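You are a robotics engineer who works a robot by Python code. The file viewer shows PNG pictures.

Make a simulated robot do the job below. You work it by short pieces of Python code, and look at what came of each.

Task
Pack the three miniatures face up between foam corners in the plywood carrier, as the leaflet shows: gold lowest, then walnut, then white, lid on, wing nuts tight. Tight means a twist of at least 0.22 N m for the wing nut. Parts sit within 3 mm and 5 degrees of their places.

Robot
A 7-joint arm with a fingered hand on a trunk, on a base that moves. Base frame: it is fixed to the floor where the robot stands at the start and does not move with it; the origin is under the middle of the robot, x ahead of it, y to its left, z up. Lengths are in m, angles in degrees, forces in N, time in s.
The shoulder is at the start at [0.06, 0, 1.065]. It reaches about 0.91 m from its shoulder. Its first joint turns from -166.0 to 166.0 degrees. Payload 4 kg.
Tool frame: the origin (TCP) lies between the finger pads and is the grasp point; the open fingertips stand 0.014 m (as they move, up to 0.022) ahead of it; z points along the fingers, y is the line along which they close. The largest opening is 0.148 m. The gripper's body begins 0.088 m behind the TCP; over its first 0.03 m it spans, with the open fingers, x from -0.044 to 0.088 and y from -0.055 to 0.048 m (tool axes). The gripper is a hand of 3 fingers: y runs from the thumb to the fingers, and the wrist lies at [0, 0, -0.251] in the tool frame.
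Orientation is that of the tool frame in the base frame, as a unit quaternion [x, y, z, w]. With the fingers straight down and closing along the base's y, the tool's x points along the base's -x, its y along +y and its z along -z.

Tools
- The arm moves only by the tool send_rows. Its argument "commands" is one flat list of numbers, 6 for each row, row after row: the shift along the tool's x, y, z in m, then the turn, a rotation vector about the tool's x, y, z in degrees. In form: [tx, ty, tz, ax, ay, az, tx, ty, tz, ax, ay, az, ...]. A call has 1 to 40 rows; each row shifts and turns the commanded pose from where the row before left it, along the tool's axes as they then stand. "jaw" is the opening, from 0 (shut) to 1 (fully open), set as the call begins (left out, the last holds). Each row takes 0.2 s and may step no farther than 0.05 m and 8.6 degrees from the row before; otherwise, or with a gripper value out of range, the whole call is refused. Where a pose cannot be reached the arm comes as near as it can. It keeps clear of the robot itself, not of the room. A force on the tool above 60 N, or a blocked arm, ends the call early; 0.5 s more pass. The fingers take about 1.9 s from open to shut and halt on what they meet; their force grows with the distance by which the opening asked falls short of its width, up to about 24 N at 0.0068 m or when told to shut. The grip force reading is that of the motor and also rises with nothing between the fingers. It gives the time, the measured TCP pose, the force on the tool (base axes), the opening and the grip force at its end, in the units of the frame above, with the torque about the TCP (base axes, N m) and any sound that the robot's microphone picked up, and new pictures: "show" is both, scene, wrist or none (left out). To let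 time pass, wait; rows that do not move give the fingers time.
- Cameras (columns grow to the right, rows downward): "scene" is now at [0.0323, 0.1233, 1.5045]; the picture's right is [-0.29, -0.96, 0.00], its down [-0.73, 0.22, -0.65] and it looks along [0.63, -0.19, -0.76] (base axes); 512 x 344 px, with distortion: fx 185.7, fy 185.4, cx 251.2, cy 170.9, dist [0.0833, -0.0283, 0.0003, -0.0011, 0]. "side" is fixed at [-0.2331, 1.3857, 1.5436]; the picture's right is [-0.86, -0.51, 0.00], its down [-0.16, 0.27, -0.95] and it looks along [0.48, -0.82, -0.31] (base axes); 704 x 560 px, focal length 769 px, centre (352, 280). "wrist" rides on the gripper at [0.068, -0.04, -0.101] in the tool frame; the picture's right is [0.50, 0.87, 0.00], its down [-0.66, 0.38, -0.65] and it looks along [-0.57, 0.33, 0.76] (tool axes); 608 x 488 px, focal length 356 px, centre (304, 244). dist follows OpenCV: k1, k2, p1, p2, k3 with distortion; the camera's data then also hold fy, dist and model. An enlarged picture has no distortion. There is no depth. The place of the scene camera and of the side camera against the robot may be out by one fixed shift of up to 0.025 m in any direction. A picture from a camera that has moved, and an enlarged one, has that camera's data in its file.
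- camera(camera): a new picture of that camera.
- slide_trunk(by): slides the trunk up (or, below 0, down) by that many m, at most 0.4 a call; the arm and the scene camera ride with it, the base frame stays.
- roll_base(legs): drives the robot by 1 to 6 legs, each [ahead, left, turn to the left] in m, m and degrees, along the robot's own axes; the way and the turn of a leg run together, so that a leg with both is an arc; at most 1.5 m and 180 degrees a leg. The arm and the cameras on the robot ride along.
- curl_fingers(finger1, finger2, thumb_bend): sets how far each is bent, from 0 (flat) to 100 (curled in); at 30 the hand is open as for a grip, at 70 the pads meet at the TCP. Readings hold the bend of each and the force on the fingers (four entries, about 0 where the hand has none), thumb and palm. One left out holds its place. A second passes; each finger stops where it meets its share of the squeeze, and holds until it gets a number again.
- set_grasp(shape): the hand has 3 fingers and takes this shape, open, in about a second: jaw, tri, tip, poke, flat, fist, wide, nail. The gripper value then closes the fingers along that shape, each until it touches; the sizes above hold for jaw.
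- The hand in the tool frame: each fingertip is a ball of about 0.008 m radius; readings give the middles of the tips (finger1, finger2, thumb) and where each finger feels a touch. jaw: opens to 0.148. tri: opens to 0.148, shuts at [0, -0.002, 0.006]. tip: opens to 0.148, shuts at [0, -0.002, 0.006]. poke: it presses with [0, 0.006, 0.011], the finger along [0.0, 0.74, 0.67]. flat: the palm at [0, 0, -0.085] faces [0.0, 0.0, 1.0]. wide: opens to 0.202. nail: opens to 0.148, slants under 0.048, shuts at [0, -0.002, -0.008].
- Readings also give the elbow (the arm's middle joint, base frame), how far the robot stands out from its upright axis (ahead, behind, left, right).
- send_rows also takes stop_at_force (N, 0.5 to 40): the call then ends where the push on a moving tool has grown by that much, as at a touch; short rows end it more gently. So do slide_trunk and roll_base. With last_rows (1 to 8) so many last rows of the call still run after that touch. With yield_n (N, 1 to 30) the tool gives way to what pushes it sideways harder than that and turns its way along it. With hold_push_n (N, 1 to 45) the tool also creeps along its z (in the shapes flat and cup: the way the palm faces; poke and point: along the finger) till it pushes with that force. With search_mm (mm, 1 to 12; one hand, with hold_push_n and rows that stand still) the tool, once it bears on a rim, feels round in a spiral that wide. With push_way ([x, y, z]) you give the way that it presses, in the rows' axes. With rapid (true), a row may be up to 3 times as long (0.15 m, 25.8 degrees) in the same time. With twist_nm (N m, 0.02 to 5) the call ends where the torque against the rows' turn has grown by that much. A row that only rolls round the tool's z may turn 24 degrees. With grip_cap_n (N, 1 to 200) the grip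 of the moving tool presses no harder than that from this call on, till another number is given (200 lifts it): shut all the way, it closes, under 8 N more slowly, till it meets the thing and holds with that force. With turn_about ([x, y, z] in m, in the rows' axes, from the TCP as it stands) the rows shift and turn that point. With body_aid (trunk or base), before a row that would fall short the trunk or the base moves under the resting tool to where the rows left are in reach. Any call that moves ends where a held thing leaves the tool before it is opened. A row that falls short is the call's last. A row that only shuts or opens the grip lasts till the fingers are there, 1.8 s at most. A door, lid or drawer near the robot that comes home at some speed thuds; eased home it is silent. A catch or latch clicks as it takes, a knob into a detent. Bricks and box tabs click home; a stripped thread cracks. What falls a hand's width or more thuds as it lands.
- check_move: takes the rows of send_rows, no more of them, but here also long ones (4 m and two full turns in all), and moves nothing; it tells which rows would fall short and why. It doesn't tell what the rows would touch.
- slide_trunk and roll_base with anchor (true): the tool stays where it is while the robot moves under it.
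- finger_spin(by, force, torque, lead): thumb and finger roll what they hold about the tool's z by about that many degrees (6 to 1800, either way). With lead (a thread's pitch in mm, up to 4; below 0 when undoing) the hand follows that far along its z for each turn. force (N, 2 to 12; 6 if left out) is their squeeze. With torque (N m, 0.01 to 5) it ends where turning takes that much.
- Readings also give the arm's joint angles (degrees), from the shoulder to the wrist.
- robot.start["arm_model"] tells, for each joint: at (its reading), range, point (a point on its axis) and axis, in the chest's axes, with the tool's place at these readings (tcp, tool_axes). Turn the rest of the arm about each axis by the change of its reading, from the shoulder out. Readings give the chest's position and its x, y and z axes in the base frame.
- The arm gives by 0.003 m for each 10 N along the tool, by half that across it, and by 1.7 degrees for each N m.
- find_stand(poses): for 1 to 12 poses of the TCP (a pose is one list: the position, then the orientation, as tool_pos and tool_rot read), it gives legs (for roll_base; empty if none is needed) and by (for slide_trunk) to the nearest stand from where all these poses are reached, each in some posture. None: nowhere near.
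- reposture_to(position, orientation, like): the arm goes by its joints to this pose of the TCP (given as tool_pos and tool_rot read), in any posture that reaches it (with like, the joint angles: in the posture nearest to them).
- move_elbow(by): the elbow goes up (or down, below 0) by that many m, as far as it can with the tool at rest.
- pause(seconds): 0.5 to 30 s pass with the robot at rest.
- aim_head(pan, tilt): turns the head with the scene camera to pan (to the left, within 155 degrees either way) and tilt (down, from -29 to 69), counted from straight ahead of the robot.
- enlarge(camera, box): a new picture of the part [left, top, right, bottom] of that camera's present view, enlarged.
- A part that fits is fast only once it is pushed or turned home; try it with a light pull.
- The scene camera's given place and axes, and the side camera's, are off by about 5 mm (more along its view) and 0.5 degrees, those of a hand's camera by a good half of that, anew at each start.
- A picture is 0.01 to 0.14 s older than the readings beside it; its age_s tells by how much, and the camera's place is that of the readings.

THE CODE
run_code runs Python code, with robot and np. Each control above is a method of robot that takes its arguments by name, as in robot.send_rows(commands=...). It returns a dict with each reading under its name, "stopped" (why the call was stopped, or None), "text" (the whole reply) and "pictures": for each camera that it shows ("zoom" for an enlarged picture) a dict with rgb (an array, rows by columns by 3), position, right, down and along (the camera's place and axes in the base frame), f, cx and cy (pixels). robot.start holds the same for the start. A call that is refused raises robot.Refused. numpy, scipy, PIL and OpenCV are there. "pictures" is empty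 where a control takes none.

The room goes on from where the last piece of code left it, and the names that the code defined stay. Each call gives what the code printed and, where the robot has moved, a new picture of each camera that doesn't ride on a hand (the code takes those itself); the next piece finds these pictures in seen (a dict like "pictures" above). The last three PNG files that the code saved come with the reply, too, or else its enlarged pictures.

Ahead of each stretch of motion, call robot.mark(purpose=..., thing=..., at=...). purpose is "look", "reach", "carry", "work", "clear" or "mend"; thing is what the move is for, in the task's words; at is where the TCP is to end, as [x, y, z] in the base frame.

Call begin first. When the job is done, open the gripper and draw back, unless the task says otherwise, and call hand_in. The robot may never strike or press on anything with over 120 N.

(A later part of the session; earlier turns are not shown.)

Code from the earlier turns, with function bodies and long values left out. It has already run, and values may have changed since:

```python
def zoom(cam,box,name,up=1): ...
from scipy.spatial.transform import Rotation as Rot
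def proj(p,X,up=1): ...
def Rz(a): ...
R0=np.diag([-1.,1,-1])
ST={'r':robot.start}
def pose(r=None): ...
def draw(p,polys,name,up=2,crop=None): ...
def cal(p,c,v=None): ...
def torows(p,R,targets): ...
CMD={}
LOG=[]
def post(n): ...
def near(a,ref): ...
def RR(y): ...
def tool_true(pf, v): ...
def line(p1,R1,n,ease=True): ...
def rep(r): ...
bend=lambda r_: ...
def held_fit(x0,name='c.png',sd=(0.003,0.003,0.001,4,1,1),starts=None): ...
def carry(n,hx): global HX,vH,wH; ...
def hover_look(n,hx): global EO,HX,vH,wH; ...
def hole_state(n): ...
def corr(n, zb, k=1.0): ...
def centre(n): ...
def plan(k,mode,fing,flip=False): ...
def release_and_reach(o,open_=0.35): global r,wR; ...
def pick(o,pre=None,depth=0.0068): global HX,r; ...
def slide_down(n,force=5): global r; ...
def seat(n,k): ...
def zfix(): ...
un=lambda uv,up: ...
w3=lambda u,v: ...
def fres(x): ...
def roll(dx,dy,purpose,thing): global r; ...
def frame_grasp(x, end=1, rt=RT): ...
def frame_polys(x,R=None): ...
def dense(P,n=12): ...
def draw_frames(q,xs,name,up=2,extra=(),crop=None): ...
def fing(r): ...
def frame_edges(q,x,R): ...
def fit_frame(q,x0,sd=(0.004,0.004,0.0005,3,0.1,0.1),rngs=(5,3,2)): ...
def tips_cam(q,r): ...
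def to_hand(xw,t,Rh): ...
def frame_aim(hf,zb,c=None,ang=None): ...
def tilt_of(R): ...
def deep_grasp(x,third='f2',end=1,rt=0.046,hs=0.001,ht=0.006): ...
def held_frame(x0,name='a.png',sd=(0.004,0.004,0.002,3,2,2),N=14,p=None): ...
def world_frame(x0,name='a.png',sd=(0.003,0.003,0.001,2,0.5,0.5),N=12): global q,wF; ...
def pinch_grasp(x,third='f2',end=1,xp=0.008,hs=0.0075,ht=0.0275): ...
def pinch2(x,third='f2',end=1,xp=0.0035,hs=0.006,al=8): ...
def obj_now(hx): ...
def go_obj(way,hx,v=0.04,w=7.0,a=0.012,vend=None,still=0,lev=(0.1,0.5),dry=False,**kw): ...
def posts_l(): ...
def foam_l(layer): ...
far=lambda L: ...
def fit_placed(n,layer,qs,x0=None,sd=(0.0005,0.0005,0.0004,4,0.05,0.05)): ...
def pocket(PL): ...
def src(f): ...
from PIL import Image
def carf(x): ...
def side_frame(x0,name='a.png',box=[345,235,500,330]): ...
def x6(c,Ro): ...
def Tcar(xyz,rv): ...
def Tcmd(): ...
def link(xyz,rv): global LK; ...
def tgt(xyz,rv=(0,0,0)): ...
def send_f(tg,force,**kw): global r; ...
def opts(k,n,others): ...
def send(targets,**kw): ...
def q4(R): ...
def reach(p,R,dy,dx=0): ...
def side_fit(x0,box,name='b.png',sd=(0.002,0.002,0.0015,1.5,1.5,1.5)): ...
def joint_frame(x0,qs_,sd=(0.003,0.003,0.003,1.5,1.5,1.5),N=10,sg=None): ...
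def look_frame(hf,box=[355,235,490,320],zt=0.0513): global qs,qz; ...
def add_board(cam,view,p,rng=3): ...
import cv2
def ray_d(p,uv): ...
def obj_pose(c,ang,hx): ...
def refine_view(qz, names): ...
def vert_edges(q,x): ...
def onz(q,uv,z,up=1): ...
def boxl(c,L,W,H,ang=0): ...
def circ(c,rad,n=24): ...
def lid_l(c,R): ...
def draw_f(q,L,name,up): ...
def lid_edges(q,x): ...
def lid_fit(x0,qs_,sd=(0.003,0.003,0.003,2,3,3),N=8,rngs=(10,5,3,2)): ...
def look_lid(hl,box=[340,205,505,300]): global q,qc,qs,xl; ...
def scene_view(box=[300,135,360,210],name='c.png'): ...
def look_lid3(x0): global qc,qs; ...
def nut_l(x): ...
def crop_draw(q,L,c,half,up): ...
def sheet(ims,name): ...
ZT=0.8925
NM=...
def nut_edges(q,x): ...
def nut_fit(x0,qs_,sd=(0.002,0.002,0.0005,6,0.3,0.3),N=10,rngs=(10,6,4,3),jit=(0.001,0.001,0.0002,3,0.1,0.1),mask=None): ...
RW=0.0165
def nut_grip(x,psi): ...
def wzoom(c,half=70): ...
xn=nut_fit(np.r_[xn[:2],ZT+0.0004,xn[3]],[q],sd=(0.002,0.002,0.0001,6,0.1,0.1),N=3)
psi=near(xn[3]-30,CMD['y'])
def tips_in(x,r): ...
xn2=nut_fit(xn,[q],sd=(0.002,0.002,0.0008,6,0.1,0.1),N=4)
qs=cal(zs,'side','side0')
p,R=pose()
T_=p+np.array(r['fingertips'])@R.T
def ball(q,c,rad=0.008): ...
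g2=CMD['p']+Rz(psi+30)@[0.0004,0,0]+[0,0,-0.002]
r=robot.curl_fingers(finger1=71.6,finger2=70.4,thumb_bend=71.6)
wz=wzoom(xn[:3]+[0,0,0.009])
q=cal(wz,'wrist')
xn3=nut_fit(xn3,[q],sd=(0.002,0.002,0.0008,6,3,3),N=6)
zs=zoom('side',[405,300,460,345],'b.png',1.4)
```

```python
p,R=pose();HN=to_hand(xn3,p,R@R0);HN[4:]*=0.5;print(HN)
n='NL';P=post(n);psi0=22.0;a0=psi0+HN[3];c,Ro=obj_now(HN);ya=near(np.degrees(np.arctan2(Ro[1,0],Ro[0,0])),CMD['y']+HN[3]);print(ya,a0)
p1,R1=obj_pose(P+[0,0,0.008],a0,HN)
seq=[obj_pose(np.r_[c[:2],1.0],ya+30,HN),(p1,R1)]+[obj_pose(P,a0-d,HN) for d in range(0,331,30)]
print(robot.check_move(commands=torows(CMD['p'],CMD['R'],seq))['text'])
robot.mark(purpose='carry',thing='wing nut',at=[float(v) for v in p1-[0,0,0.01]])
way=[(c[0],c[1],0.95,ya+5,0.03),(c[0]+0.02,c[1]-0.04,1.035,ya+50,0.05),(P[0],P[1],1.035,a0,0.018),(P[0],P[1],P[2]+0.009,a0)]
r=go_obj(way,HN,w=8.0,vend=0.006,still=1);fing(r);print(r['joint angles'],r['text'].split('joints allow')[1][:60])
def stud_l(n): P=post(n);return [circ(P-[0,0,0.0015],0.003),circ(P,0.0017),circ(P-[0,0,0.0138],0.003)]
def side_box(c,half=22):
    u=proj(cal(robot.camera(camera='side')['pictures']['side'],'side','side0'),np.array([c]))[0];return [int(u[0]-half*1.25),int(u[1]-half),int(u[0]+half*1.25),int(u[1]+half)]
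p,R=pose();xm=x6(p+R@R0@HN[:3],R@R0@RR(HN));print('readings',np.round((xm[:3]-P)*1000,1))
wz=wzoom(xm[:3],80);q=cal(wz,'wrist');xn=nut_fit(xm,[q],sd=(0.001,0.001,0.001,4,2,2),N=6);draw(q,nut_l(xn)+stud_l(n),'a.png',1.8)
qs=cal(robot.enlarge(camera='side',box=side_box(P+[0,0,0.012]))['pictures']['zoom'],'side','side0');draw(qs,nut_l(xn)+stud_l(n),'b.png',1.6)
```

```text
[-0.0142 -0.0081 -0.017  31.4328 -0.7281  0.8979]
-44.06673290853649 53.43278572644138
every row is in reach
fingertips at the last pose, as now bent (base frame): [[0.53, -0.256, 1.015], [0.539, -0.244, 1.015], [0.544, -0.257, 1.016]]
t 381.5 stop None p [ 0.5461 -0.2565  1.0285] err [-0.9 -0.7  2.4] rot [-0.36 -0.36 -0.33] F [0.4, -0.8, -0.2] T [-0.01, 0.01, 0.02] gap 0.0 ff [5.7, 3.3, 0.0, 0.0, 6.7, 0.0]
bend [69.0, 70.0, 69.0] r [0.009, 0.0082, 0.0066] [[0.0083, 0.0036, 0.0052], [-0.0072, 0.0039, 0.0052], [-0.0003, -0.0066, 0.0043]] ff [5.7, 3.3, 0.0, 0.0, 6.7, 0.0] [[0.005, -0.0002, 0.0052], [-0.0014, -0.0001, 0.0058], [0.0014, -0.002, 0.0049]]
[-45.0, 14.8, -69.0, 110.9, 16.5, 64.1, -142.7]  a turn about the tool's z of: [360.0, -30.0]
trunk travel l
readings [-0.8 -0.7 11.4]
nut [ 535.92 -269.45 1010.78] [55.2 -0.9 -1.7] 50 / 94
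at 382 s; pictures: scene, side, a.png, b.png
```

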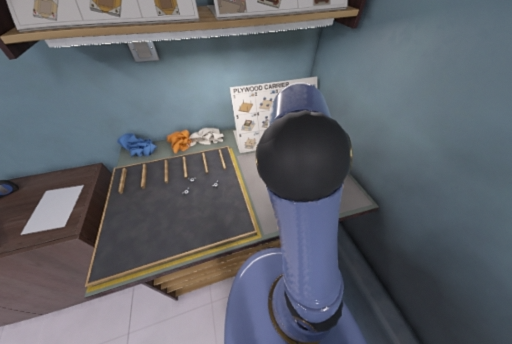

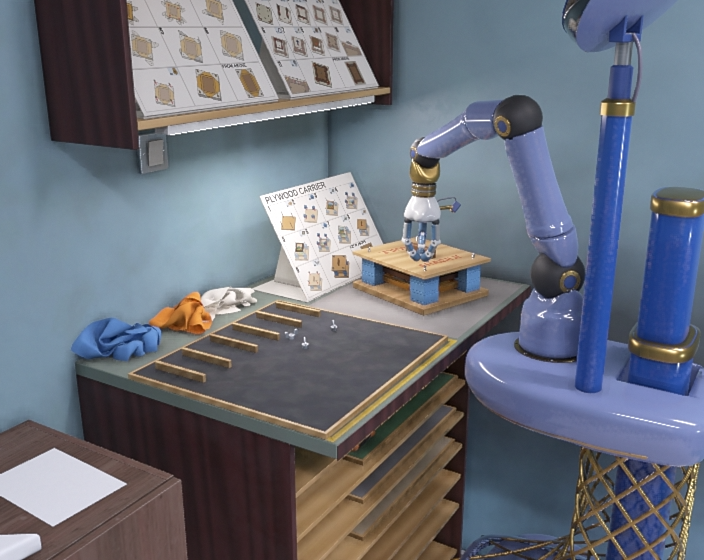

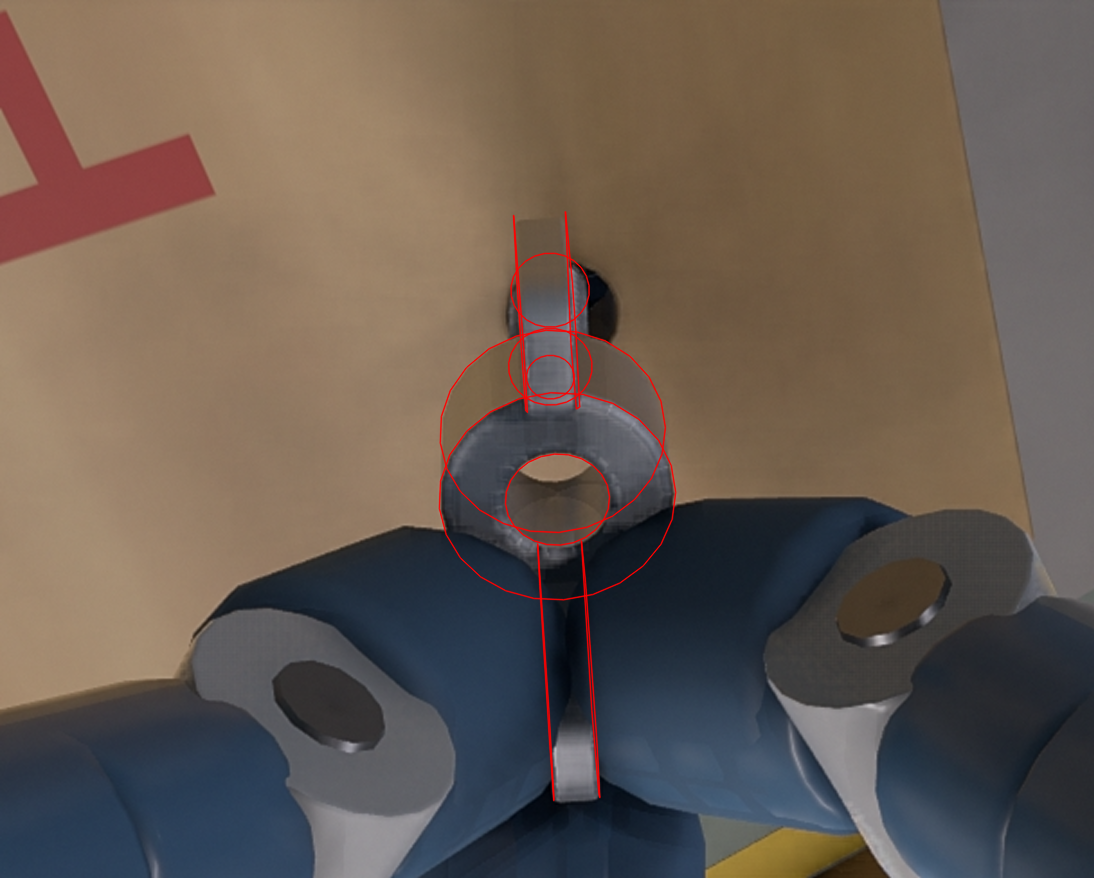

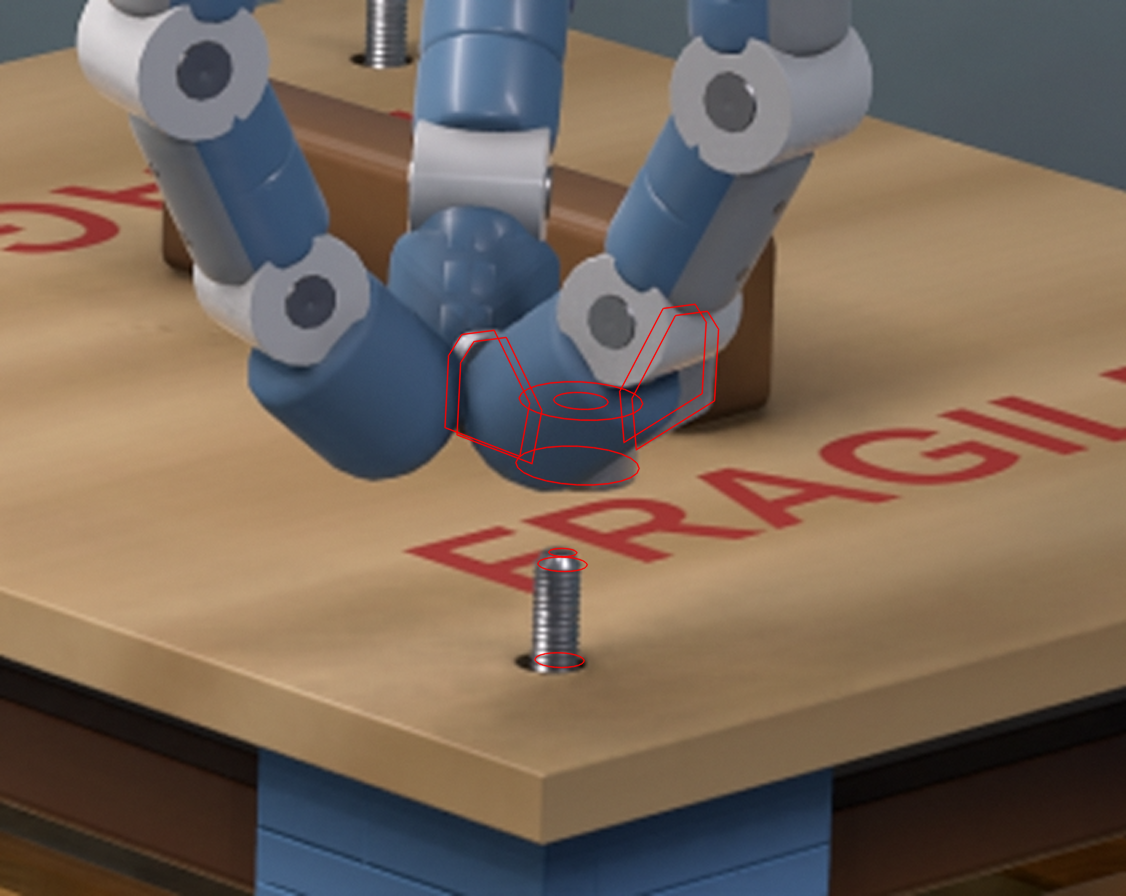

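```python
def solve_off(ds,dw,q,P):
    d=P-qs['position'];s=np.array([d[1],-d[0]]);s/=np.linalg.norm(s);s*=np.sign(s@qs['right'][:2]);w=q['right'][:2]/np.linalg.norm(q['right'][:2])
    return np.linalg.solve(np.array([s,w]),[ds,dw])
dw=(xn[:3]-P)@q['right']*1000;off=solve_off(2.0,dw,q,P);print(dw,off,(xn[:3]-P)*1000)
d=np.r_[-off/1000,-0.0080];dR=Rot.from_rotvec(np.radians([0.5,0.9,0])).as_matrix();hub=P+np.r_[off/1000,0.0103]
p1=hub+d+dR@(CMD['p']-hub);r=send(line(p1,dR@CMD['R'],3)+[(p1,dR@CMD['R'])]);rep(r)
def look_nut(n,hn,zoff=0.008,sd=(0.001,0.001,0.001,4,2,2)):
    global q,qs,xn,HN
    P=post(n);p,R=pose();xm=x6(p+R@R0@hn[:3],R@R0@RR(hn));print('readings',np.round((xm[:3]-P)*1000,1))
    wz=wzoom(xm[:3],70);q=cal(wz,'wrist');xn=nut_fit(xm,[q],sd=sd,N=6);draw(q,nut_l(xn)+stud_l(n),'a.png',1.8)
    qs=cal(robot.enlarge(camera='side',box=side_box(P+[0,0,zoff],18))['pictures']['zoom'],'side','side0');draw(qs,nut_l(xn)+stud_l(n),'b.png',1.7)
    Image.fromarray(np.asarray(qs['rgb'])).resize((1197,952),Image.LANCZOS).save('c.png')
    print('fit-post',np.round((xn[:3]-P)*1000,2),'wrist lateral %.2f'%((xn[:3]-P)@q['right']*1000),'px/mm side %.2f'%(qs['f']*1.7/np.linalg.norm(P-qs['position'])/1000))
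    return to_hand(xn,p,R@R0)
p,R=pose(LOG[-2][1]);HN=to_hand(xn,p,R@R0);HN2=look_nut(n,HN)
```

```text
0.14810147081625383 [-1.4547 -1.6136] [-1.0694 -1.1369 10.9858]
t 382.6 stop None p [ 0.5478 -0.2547  1.0218] err [-0.9 -0.4  3.8] rot [-0.43 -0.48  0.04] F [-0.7, 0.0, 0.1] T [-0.03, 0.0, -0.01] gap 0.0 ff [5.6, 3.4, 0.0, 0.0, 6.7, 0.1]
readings [0.5 0.7 4.3]
nut [ 537.49 -267.68 1003.74] [55.5 -1.  -0.6] 51 / 94
fit-post [0.5  0.63 3.94] wrist lateral 0.05 px/mm side 10.57
at 383 s; pictures: scene, side, a.png, b.png, c.png
```

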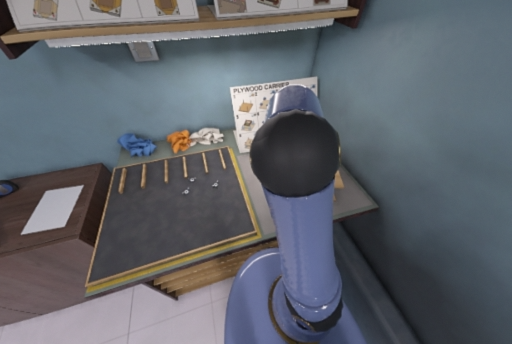

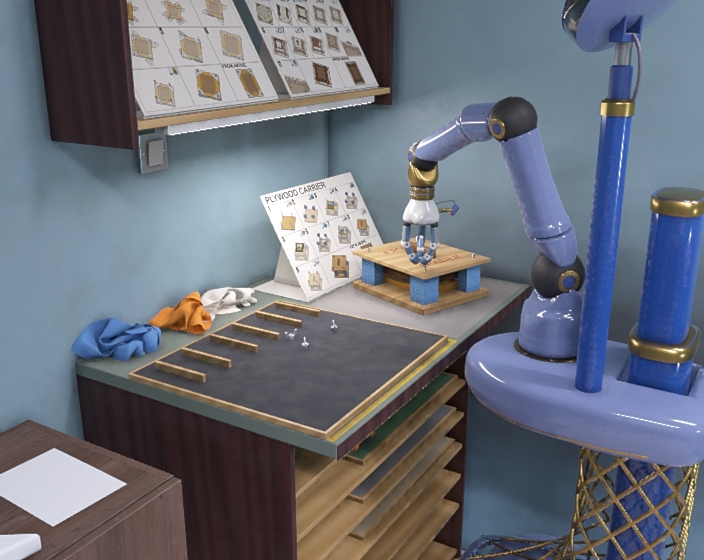

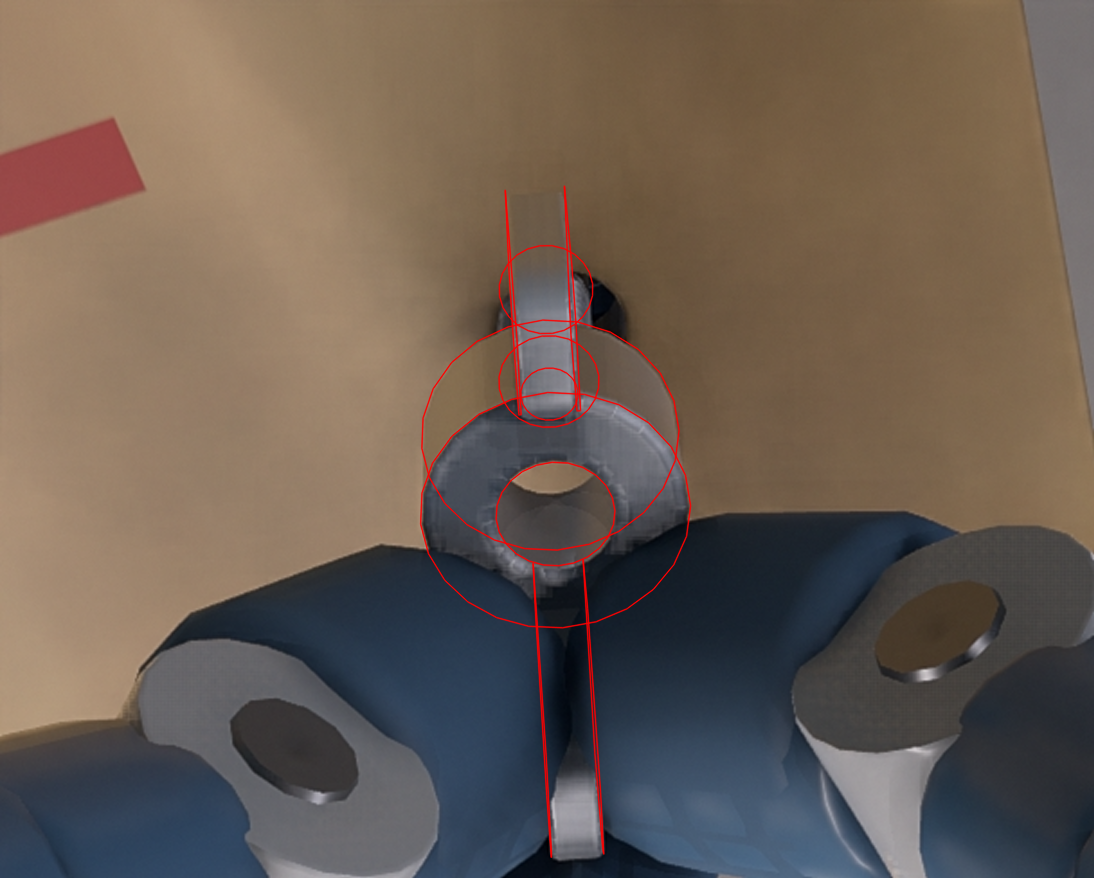

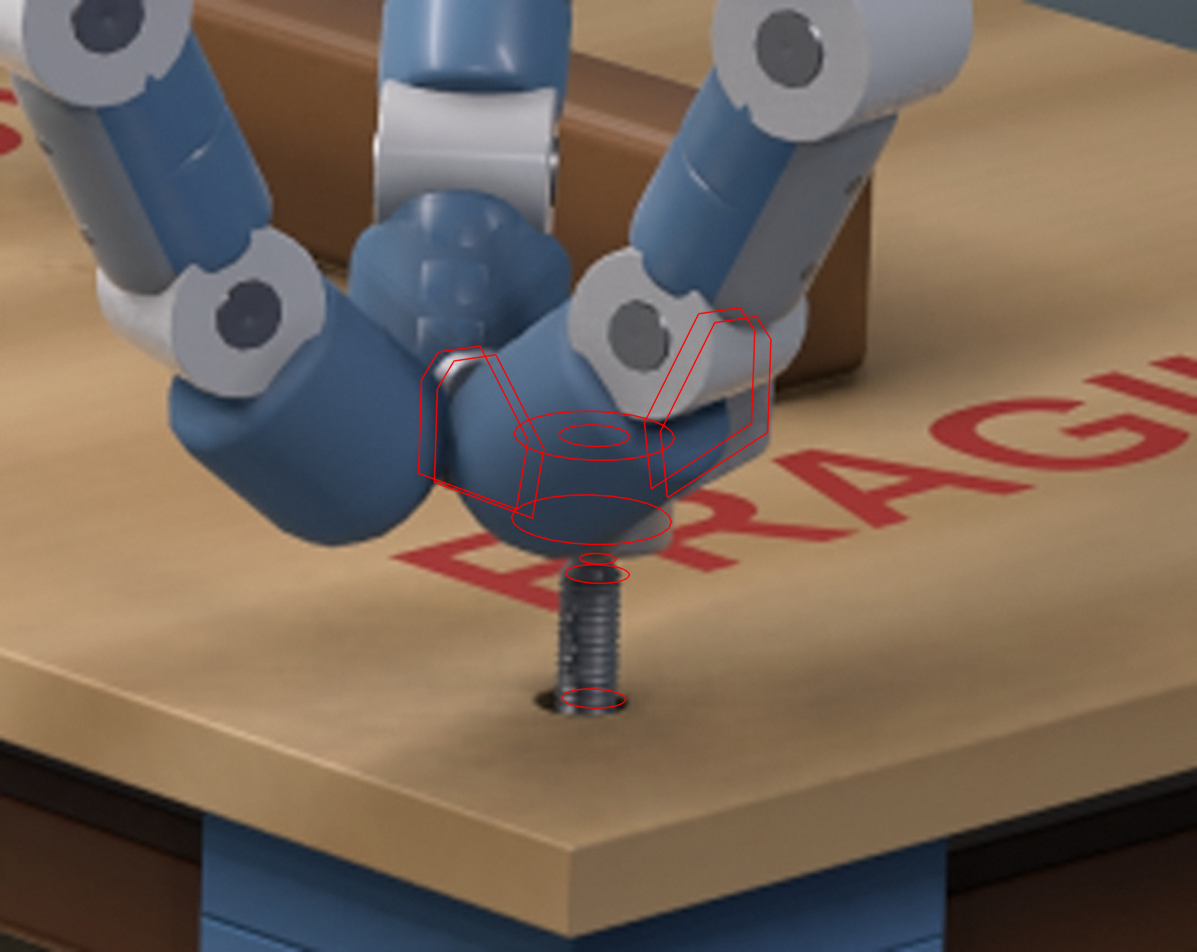

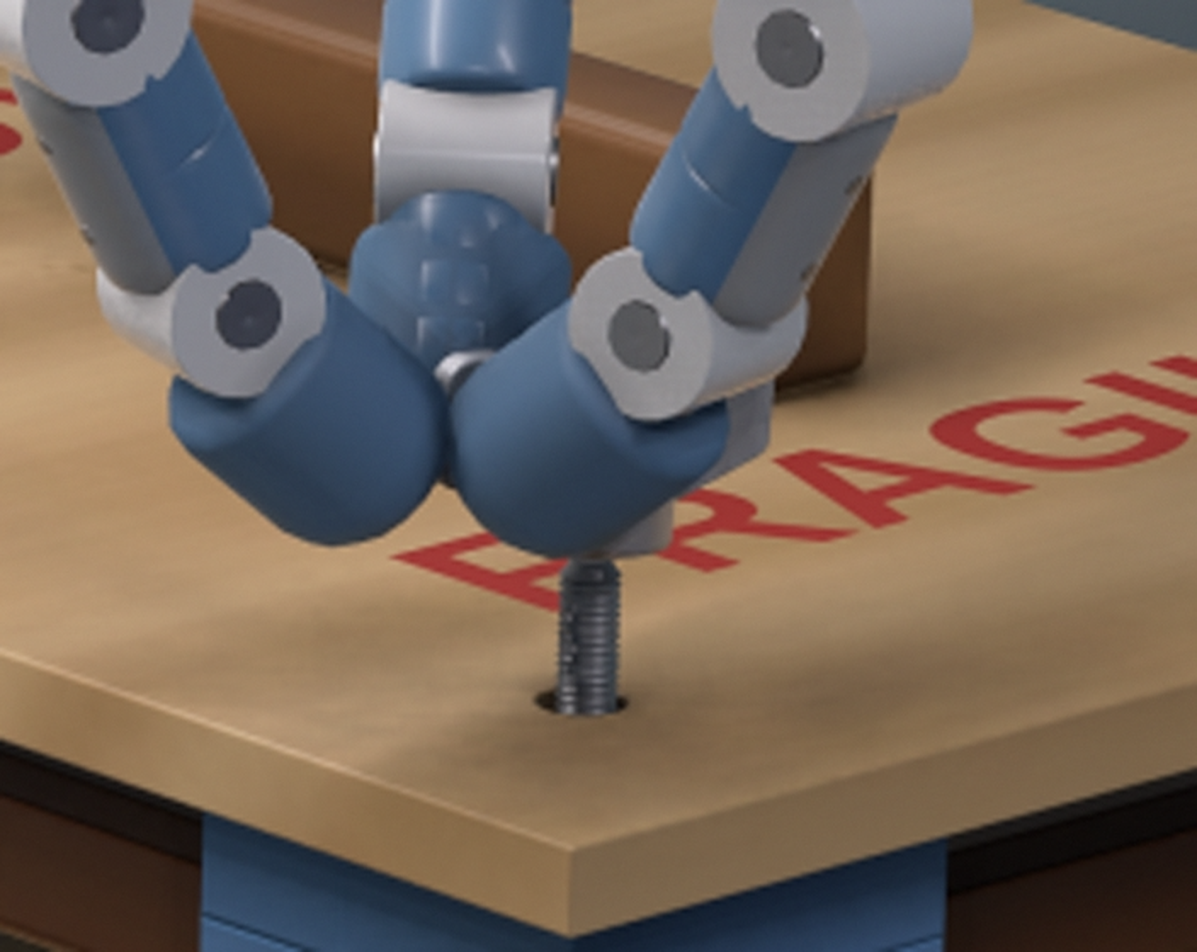

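```python
HN=HN2;p0=CMD['p'].copy();z_before=ST['r']['tool_pos'][2]
tg=[(p0-[0,0,h],CMD['R']) for h in (0.0015,0.003,0.0042,0.0054,0.0066,0.0078)]
r=robot.send_rows(commands=torows(CMD['p'],CMD['R'],tg),stop_at_force=2.2);ST['r']=r
if r['stopped']: CMD['p']=np.r_[p0[:2],p0[2]+r['tool_pos'][2]-z_before]
else: CMD['p']=tg[-1][0]
rep(r);fing(r);print(r['text']);HN2=look_nut(n,HN)
```

```text
t 383.9 stop stopped in row 4: the force on the tool changed by as much as was asked; the commanded pose now lies on the row's line, as far along as the tool got p [ 0.5472 -0.2531  1.0194] err [-1.5  1.2  3.8] rot [-0.32 -0.46  0.04] F [-1.4, 2.5, 1.7] T [0.02, 0.04, -0.04] gap 0.0 ff [3.3, 0.1, 0.0, 0.0, 1.3, 0.1]
bend [71.0, 70.0, 70.0] r [0.0087, 0.0082, 0.0066] [[0.0085, 0.0018, 0.005], [-0.0072, 0.0039, 0.0052], [-0.0003, -0.0066, 0.0043]] ff [3.3, 0.1, 0.0, 0.0, 1.3, 0.1] [[0.0074, -0.0013, 0.012], None, [0.0025, -0.0034, 0.0088]]
time_s: 383.9
tool_pos: [0.5472, -0.2531, 1.0194]
tool_rot: [-0.191, 0.981, 0.01, 0.003]
ft_force: [-1.4, 2.5, 1.7]
wrist_torque: [0.02, 0.04, -0.04]
finger_gap: 0.0
gripper_force: 2.2
shape: fingers
bend: [71.0, 70.0, 70.0]
finger forces: [3.3, 0.1, 0.0, 0.0, 1.3, 0.1]
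fingertips: [[0.0085, 0.0018, 0.005], [-0.0072, 0.0039, 0.0052], [-0.0003, -0.0066, 0.0043]]
touch: [[0.0074, -0.0013, 0.012], -, [0.0025, -0.0034, 0.0088]]
joint angles: [-42.5, 16.9, -67.0, 111.1, 18.5, 63.8, -144.4]
elbow: [0.2818, -0.107, 1.3821]
joints allow a turn about the tool's z of: [360.0, -30.0]
trunk travel left (down, up): [-0.501, 0.089]
robot x, y, heading: [0.119, -0.1609, -0.5]
stands out: [0.483, 0.352, 0.319, 0.308]
chest position: [0.118, -0.1572, 1.0659]
chest axes: [[1.0, -0.0065, 0.0002], [0.0065, 1.0, -0.0003], [-0.0002, 0.0003, 1.0]]
head pan, tilt: [-16.7, 49.2]
stopped in row 4: the force on the tool changed by as much as was asked; the commanded pose now lies on the row's line, as far along as the tool got
readings [-0.1  2.3  1.5]
nut [ 538.16 -265.24  996.04] [53.7 -8.4  2.7] 31 / 93
fit-post [ 1.17  3.07 -3.76] wrist lateral 0.89 px/mm side 10.57
at 384 s; pictures: scene, side, a.png, b.png, c.png
```

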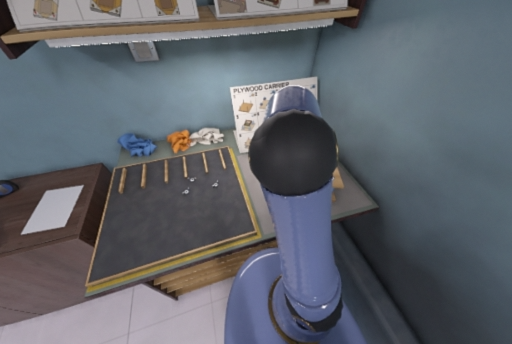

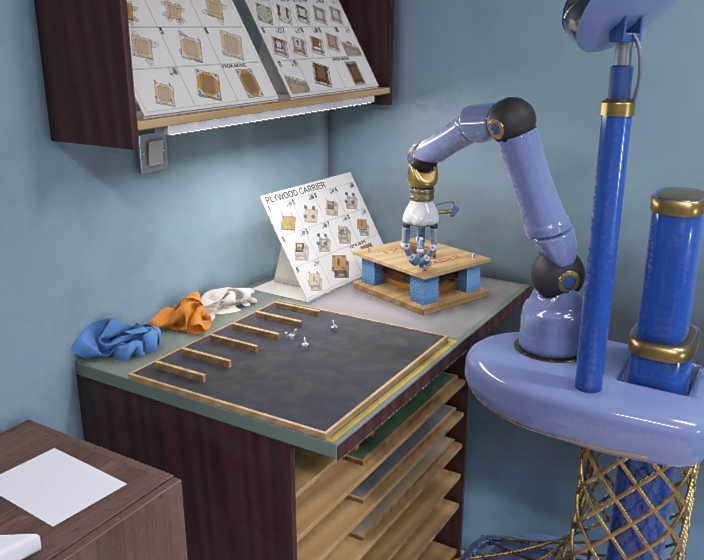

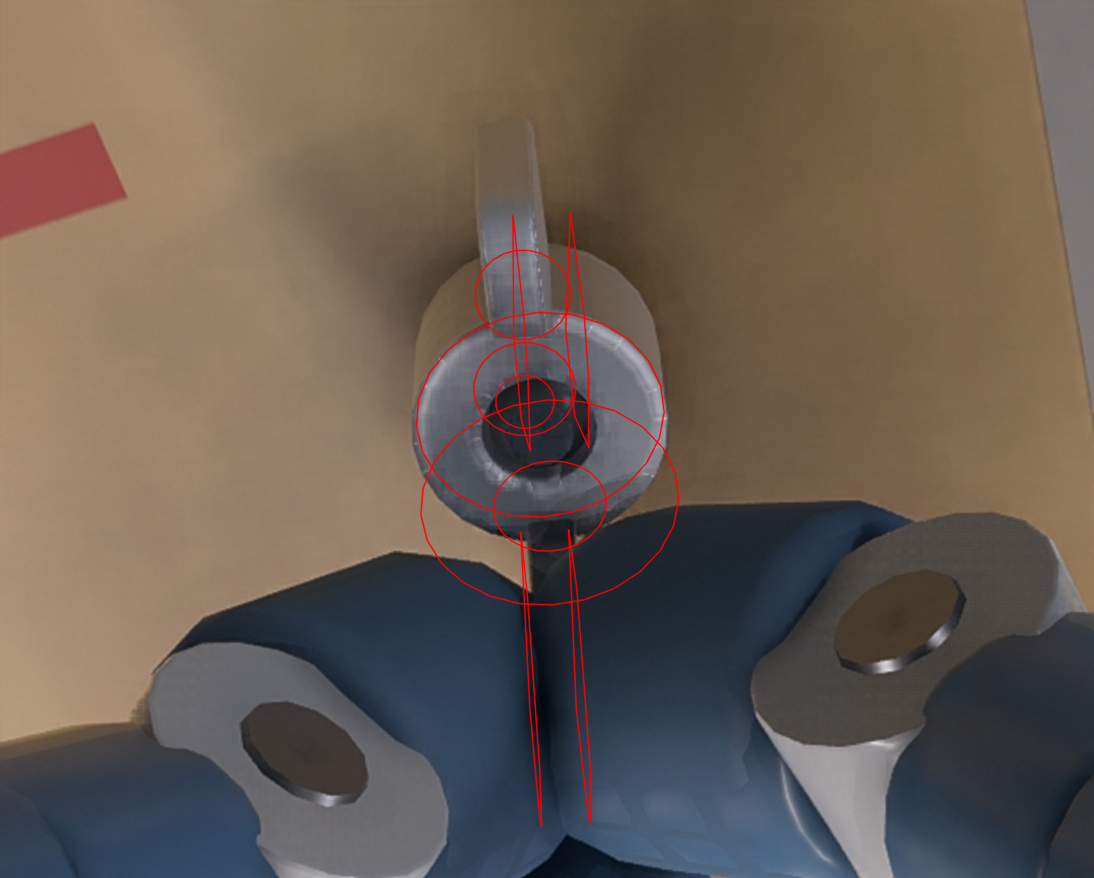

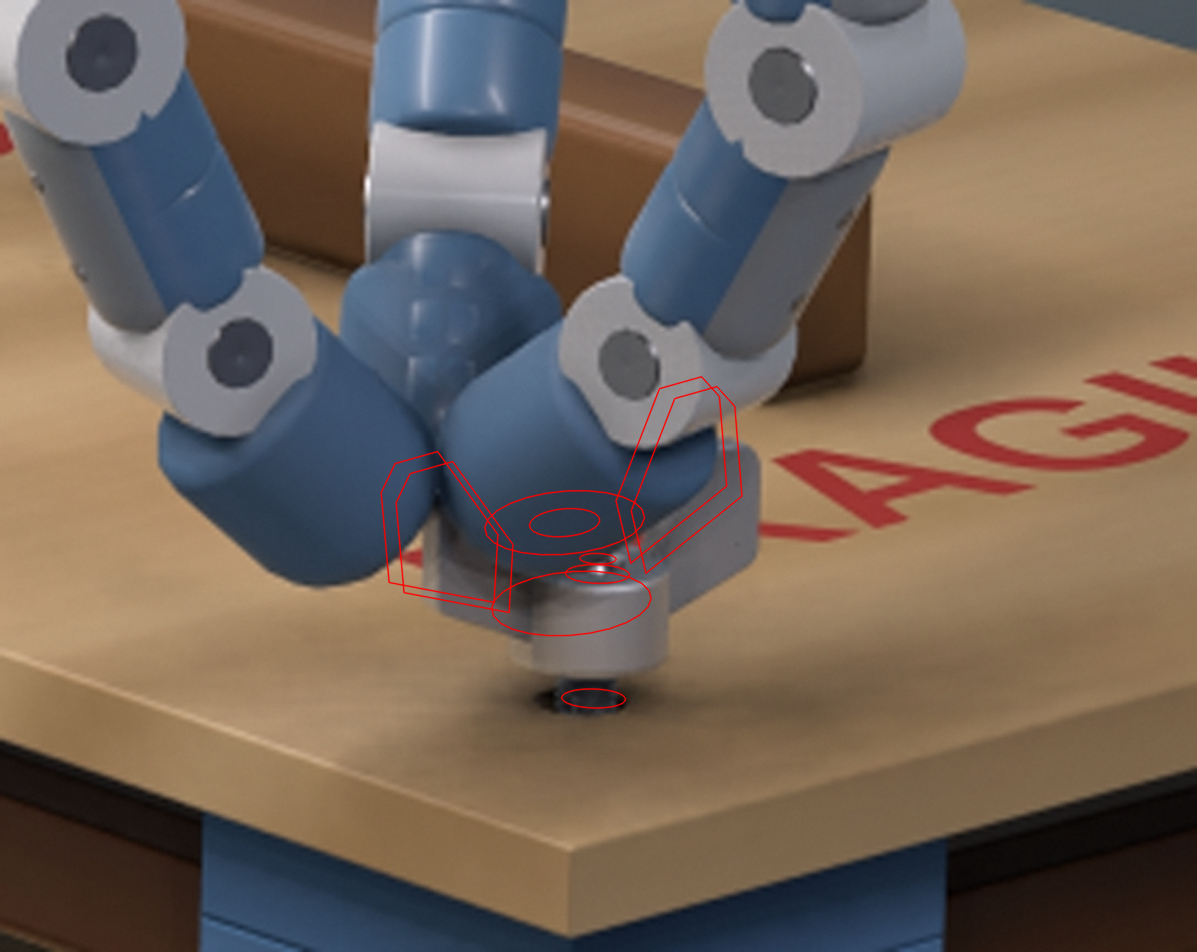

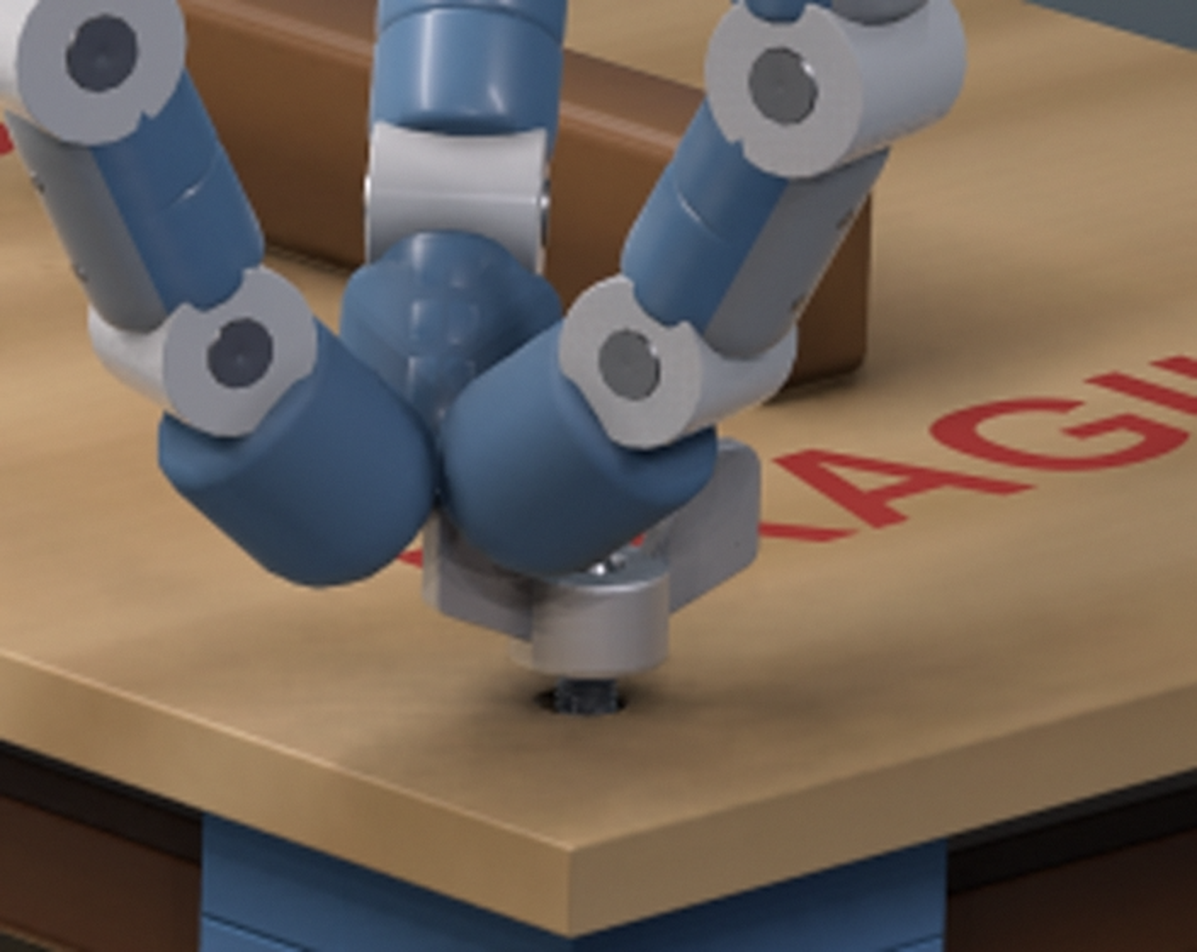

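```python
import inspect
print(robot.start.keys())
print(ST['r']['text'])
print(NM, RW, CMD, HN)
P=post('NL')
qs=cal(robot.enlarge(camera='side',box=side_box(P+[0,0,0.008],30))['pictures']['zoom'],'side','side0')
Image.fromarray(np.asarray(qs['rgb'])).resize((1197,952),Image.LANCZOS).save('a.png')
pw=robot.camera(camera='wrist')['pictures']['wrist'];Image.fromarray(np.asarray(pw['rgb'])).resize((1216,976),Image.LANCZOS).save('b.png')
ps=robot.camera(camera='scene')['pictures']['scene'];Image.fromarray(np.asarray(ps['rgb'])).resize((1024,688),Image.LANCZOS).save('c.png')
```

```text
dict_keys(['stopped', 'text', 'time_s', 'tool_pos', 'tool_rot', 'ft_force', 'wrist_torque', 'finger_gap', 'gripper_force', 'shape', 'bend', 'finger forces', 'fingertips', 'joint angles', 'elbow', 'trunk travel left (down, up)', 'robot x, y, heading', 'stands out', 'chest position', 'chest axes', 'head pan, tilt', 'pictures', 'arm_model'])
time_s: 383.9
tool_pos: [0.5472, -0.2531, 1.0194]
tool_rot: [-0.191, 0.981, 0.01, 0.003]
ft_force: [-1.4, 2.5, 1.7]
wrist_torque: [0.02, 0.04, -0.04]
finger_gap: 0.0
gripper_force: 2.2
shape: fingers
bend: [71.0, 70.0, 70.0]
finger forces: [3.3, 0.1, 0.0, 0.0, 1.3, 0.1]
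fingertips: [[0.0085, 0.0018, 0.005], [-0.0072, 0.0039, 0.0052], [-0.0003, -0.0066, 0.0043]]
touch: [[0.0074, -0.0013, 0.012], -, [0.0025, -0.0034, 0.0088]]
joint angles: [-42.5, 16.9, -67.0, 111.1, 18.5, 63.8, -144.4]
elbow: [0.2818, -0.107, 1.3821]
joints allow a turn about the tool's z of: [360.0, -30.0]
trunk travel left (down, up): [-0.501, 0.089]
robot x, y, heading: [0.119, -0.1609, -0.5]
stands out: [0.483, 0.352, 0.319, 0.308]
chest position: [0.118, -0.1572, 1.0659]
chest axes: [[1.0, -0.0065, 0.0002], [0.0065, 1.0, -0.0003], [-0.0002, 0.0003, 1.0]]
head pan, tilt: [-16.7, 49.2]
stopped in row 4: the force on the tool changed by as much as was asked; the commanded pose now lies on the row's line, as far along as the tool got
{'rh': 0.0075, 'hh': 0.0083, 'ri': 0.0033, 't': 0.0015, 'wing': [(0.0073, 0.0016), (0.018, 0.0066), (0.018, 0.0158), (0.0163, 0.0183), (0.0118, 0.0183), (0.0063, 0.0083)]} 0.0165 {'p': array([ 0.5487, -0.2543,  1.0156]), 'R': array([[-0.9273, -0.3744, -0.0059],
       [-0.3744,  0.9269,  0.0264],
       [-0.0044,  0.0267, -0.9996]]), 'y': np.float64(21.986268728443854)} [-0.0146 -0.0085 -0.0178 33.485  -2.101   0.3604]
at 384 s; pictures: a.png, b.png, c.png
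```

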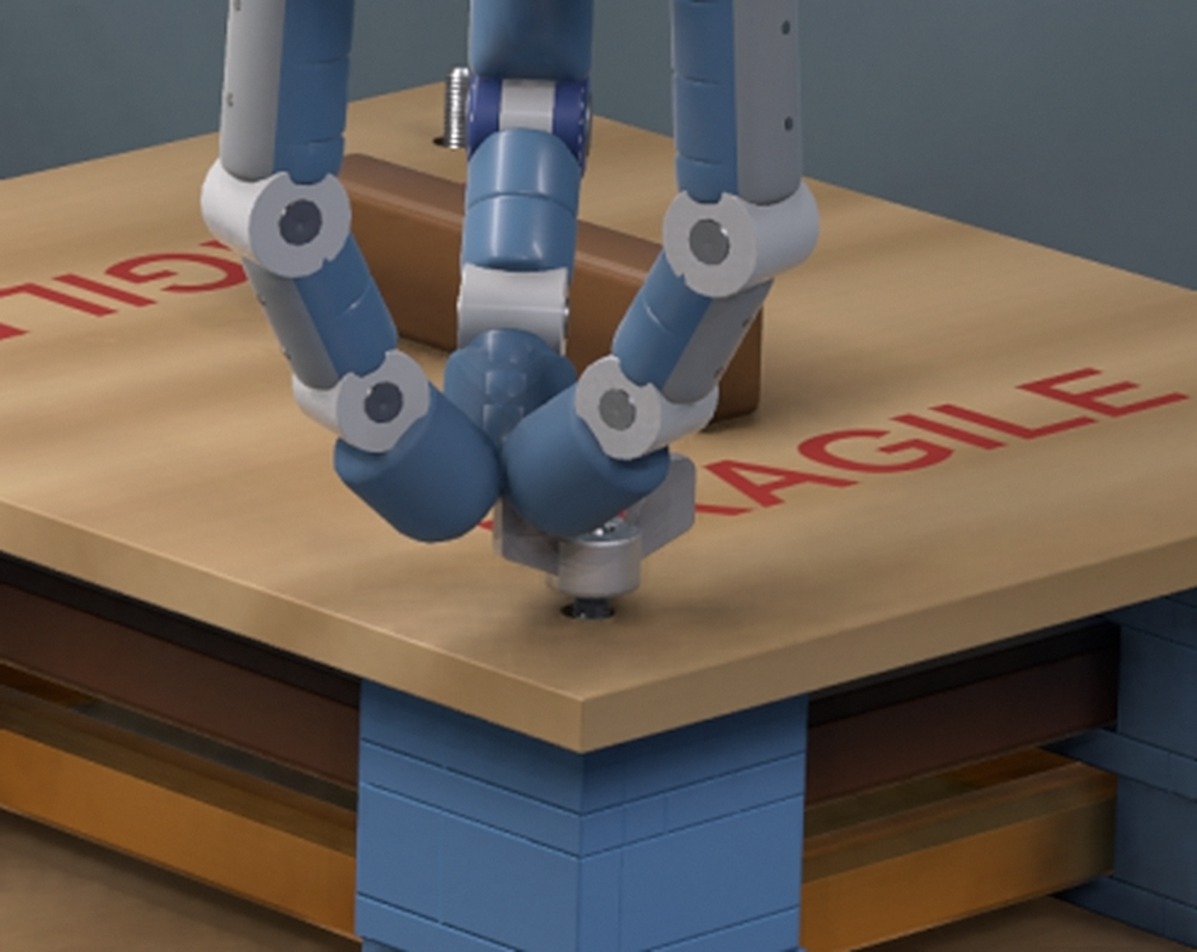

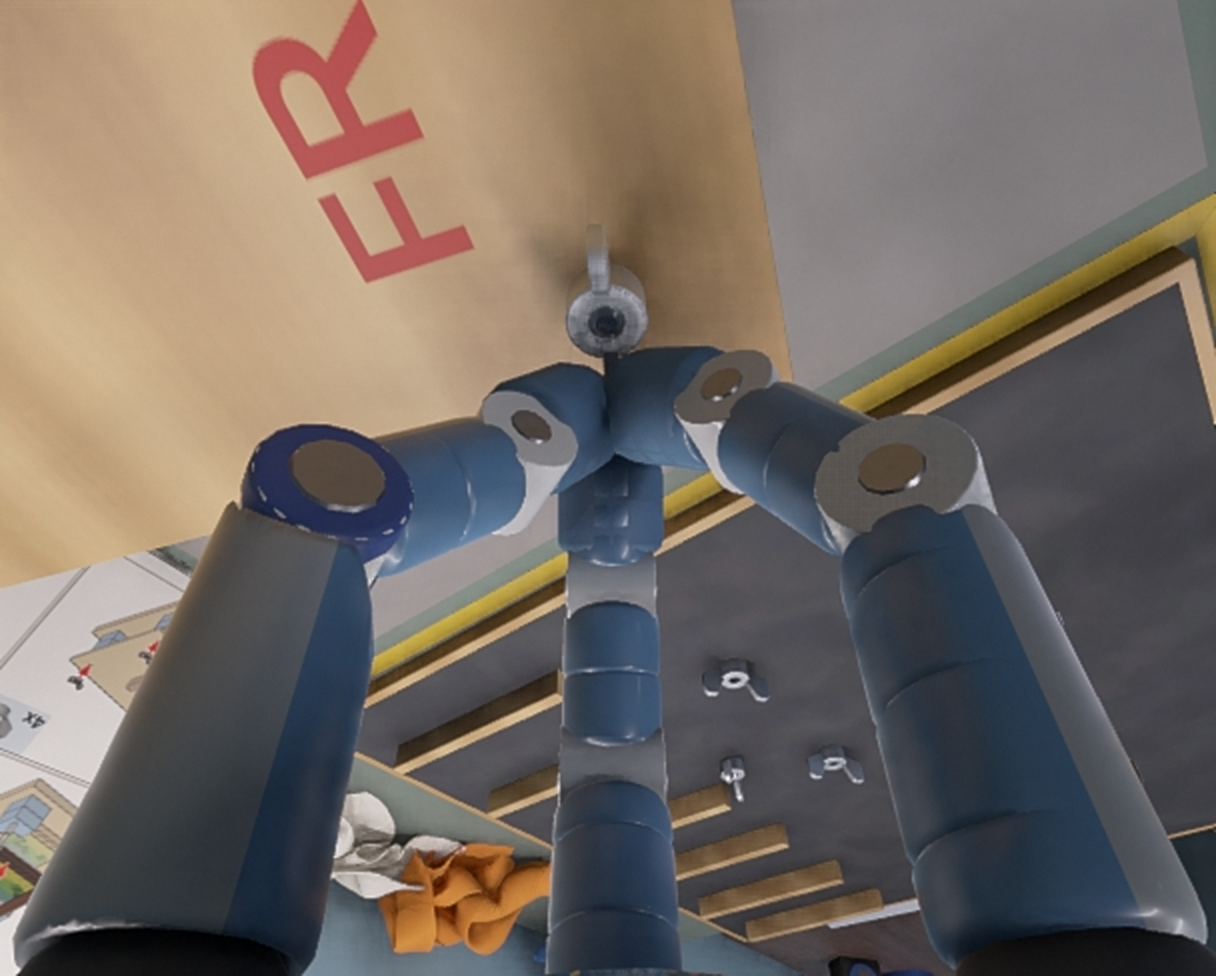

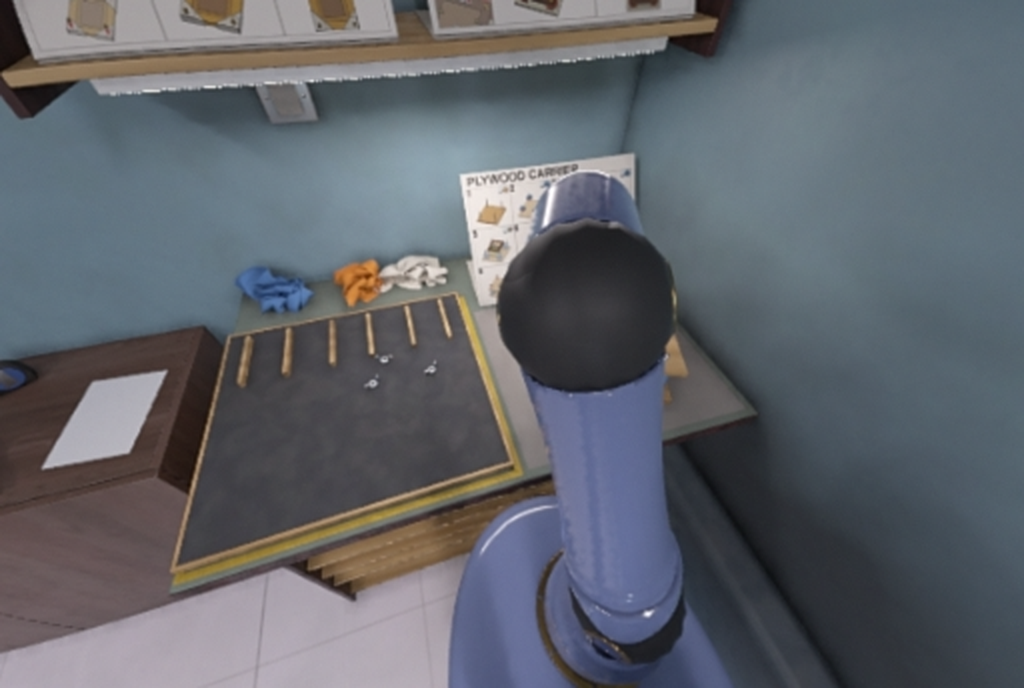

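```python
ffm=np.array([l[1]['finger forces'] for l in LOG if 'finger forces' in l[1]]);print('max ff',ffm.max(0))
for l in LOG:
    if max(l[1]['finger forces'])>11: print(l[1]['time_s'],l[1]['finger forces'],l[1]['gripper_force'],l[1]['shape'])
ZL=0.9862
def side_nut(n,az,z0,name='a.png',sdz=0.002,sda=8):
    P=post(n);qs=cal(robot.enlarge(camera='side',box=side_box(P+[0,0,-0.002],20))['pictures']['zoom'],'side','side0')
    x=nut_fit([P[0],P[1],z0,az],[qs],sd=(0.0006,0.0006,sdz,sda,0.1,0.1),N=8,rngs=(8,5,4,3),jit=(0.0002,0.0002,0.0007,4,0,0))
    im=np.asarray(qs['rgb']).astype(np.uint8);draw(qs,nut_l(x)+[circ(np.r_[x[:2],ZL],0.0042)],'_t.png',1.2,crop=(180,120,660,540))
    a=np.asarray(Image.open('_t.png'));b=cv2.resize(im,None,fx=1.2,fy=1.2,interpolation=cv2.INTER_CUBIC)[120:540,180:660]
    Image.fromarray(np.hstack([a,b])).resize((1440,630),Image.LANCZOS).save(name);print('gap mm',round((x[2]-ZL)*1000,2),'xy off',np.round((x[:2]-P[:2])*1000,2));return x,qs
x0n,qs0=side_nut('NL',57,0.991)
wz=wzoom(post('NL'),60);q=cal(wz,'wrist');xw=nut_fit(x0n,[q],sd=(0.001,0.001,0.001,5,0.3,0.3),N=6);draw(q,nut_l(xw)+stud_l('NL'),'b.png',1.8)
print(post('NL'))
```

```text
max ff [23.   9.4  0.1  0.1 23.4  0.1]
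11.1 [4.6, 4.2, 0.1, 0.0, 11.8, 0.0] 10.1 jaw
12.1 [4.1, 4.0, 0.1, 0.0, 11.4, 0.1] 10.3 jaw
133.4 [15.0, 0.0, 0.0, 0.1, 15.5, 0.1] 4.9 wide
142.9 [21.2, 0.0, 0.0, 0.0, 21.6, 0.0] 15.6 wide
145.8 [19.3, 0.1, 0.0, 0.1, 18.8, 0.0] 15.5 wide
152.3 [19.4, 0.0, 0.0, 0.0, 19.0, 0.1] 14.6 wide
156.4 [18.7, 0.1, 0.1, 0.1, 19.7, 0.0] 15.5 wide
239.2 [21.2, 0.0, 0.0, 0.0, 22.6, 0.0] 14.5 wide
240.5 [23.0, 0.0, 0.1, 0.0, 23.4, 0.0] 14.8 wide
246.6 [22.9, 0.0, 0.0, 0.0, 23.0, 0.0] 15.2 wide
247.6 [22.9, 0.1, 0.0, 0.0, 23.0, 0.1] 14.8 wide
329.7 [20.3, 0.0, 0.0, 0.0, 21.7, 0.1] 15.0 wide
330.7 [22.2, 0.0, 0.1, 0.0, 22.1, 0.1] 14.9 wide
338.0 [21.6, 0.0, 0.0, 0.0, 21.5, 0.0] 14.9 wide
339.0 [21.5, 0.0, 0.1, 0.0, 21.5, 0.0] 14.9 wide
353.5 [14.1, 9.4, 0.0, 0.0, 16.0, 0.0] 15.1 wide
354.6 [15.5, 8.2, 0.1, 0.0, 18.5, 0.1] 15.2 wide
361.6 [15.1, 8.6, 0.1, 0.0, 20.4, 0.1] 15.1 wide
362.9 [15.1, 8.5, 0.1, 0.0, 20.5, 0.1] 14.9 wide
nut [ 537.65 -268.16  991.24] [58.7 -0.   0. ] 34 / 110
gap mm 5.04 xy off [0.66 0.16]
nut [ 536.46 -267.7   994.36] [57.6 -0.9  0.6] 54 / 93
[ 0.537  -0.2683  0.9998]
at 384 s; pictures: _t.png, a.png, b.png
```

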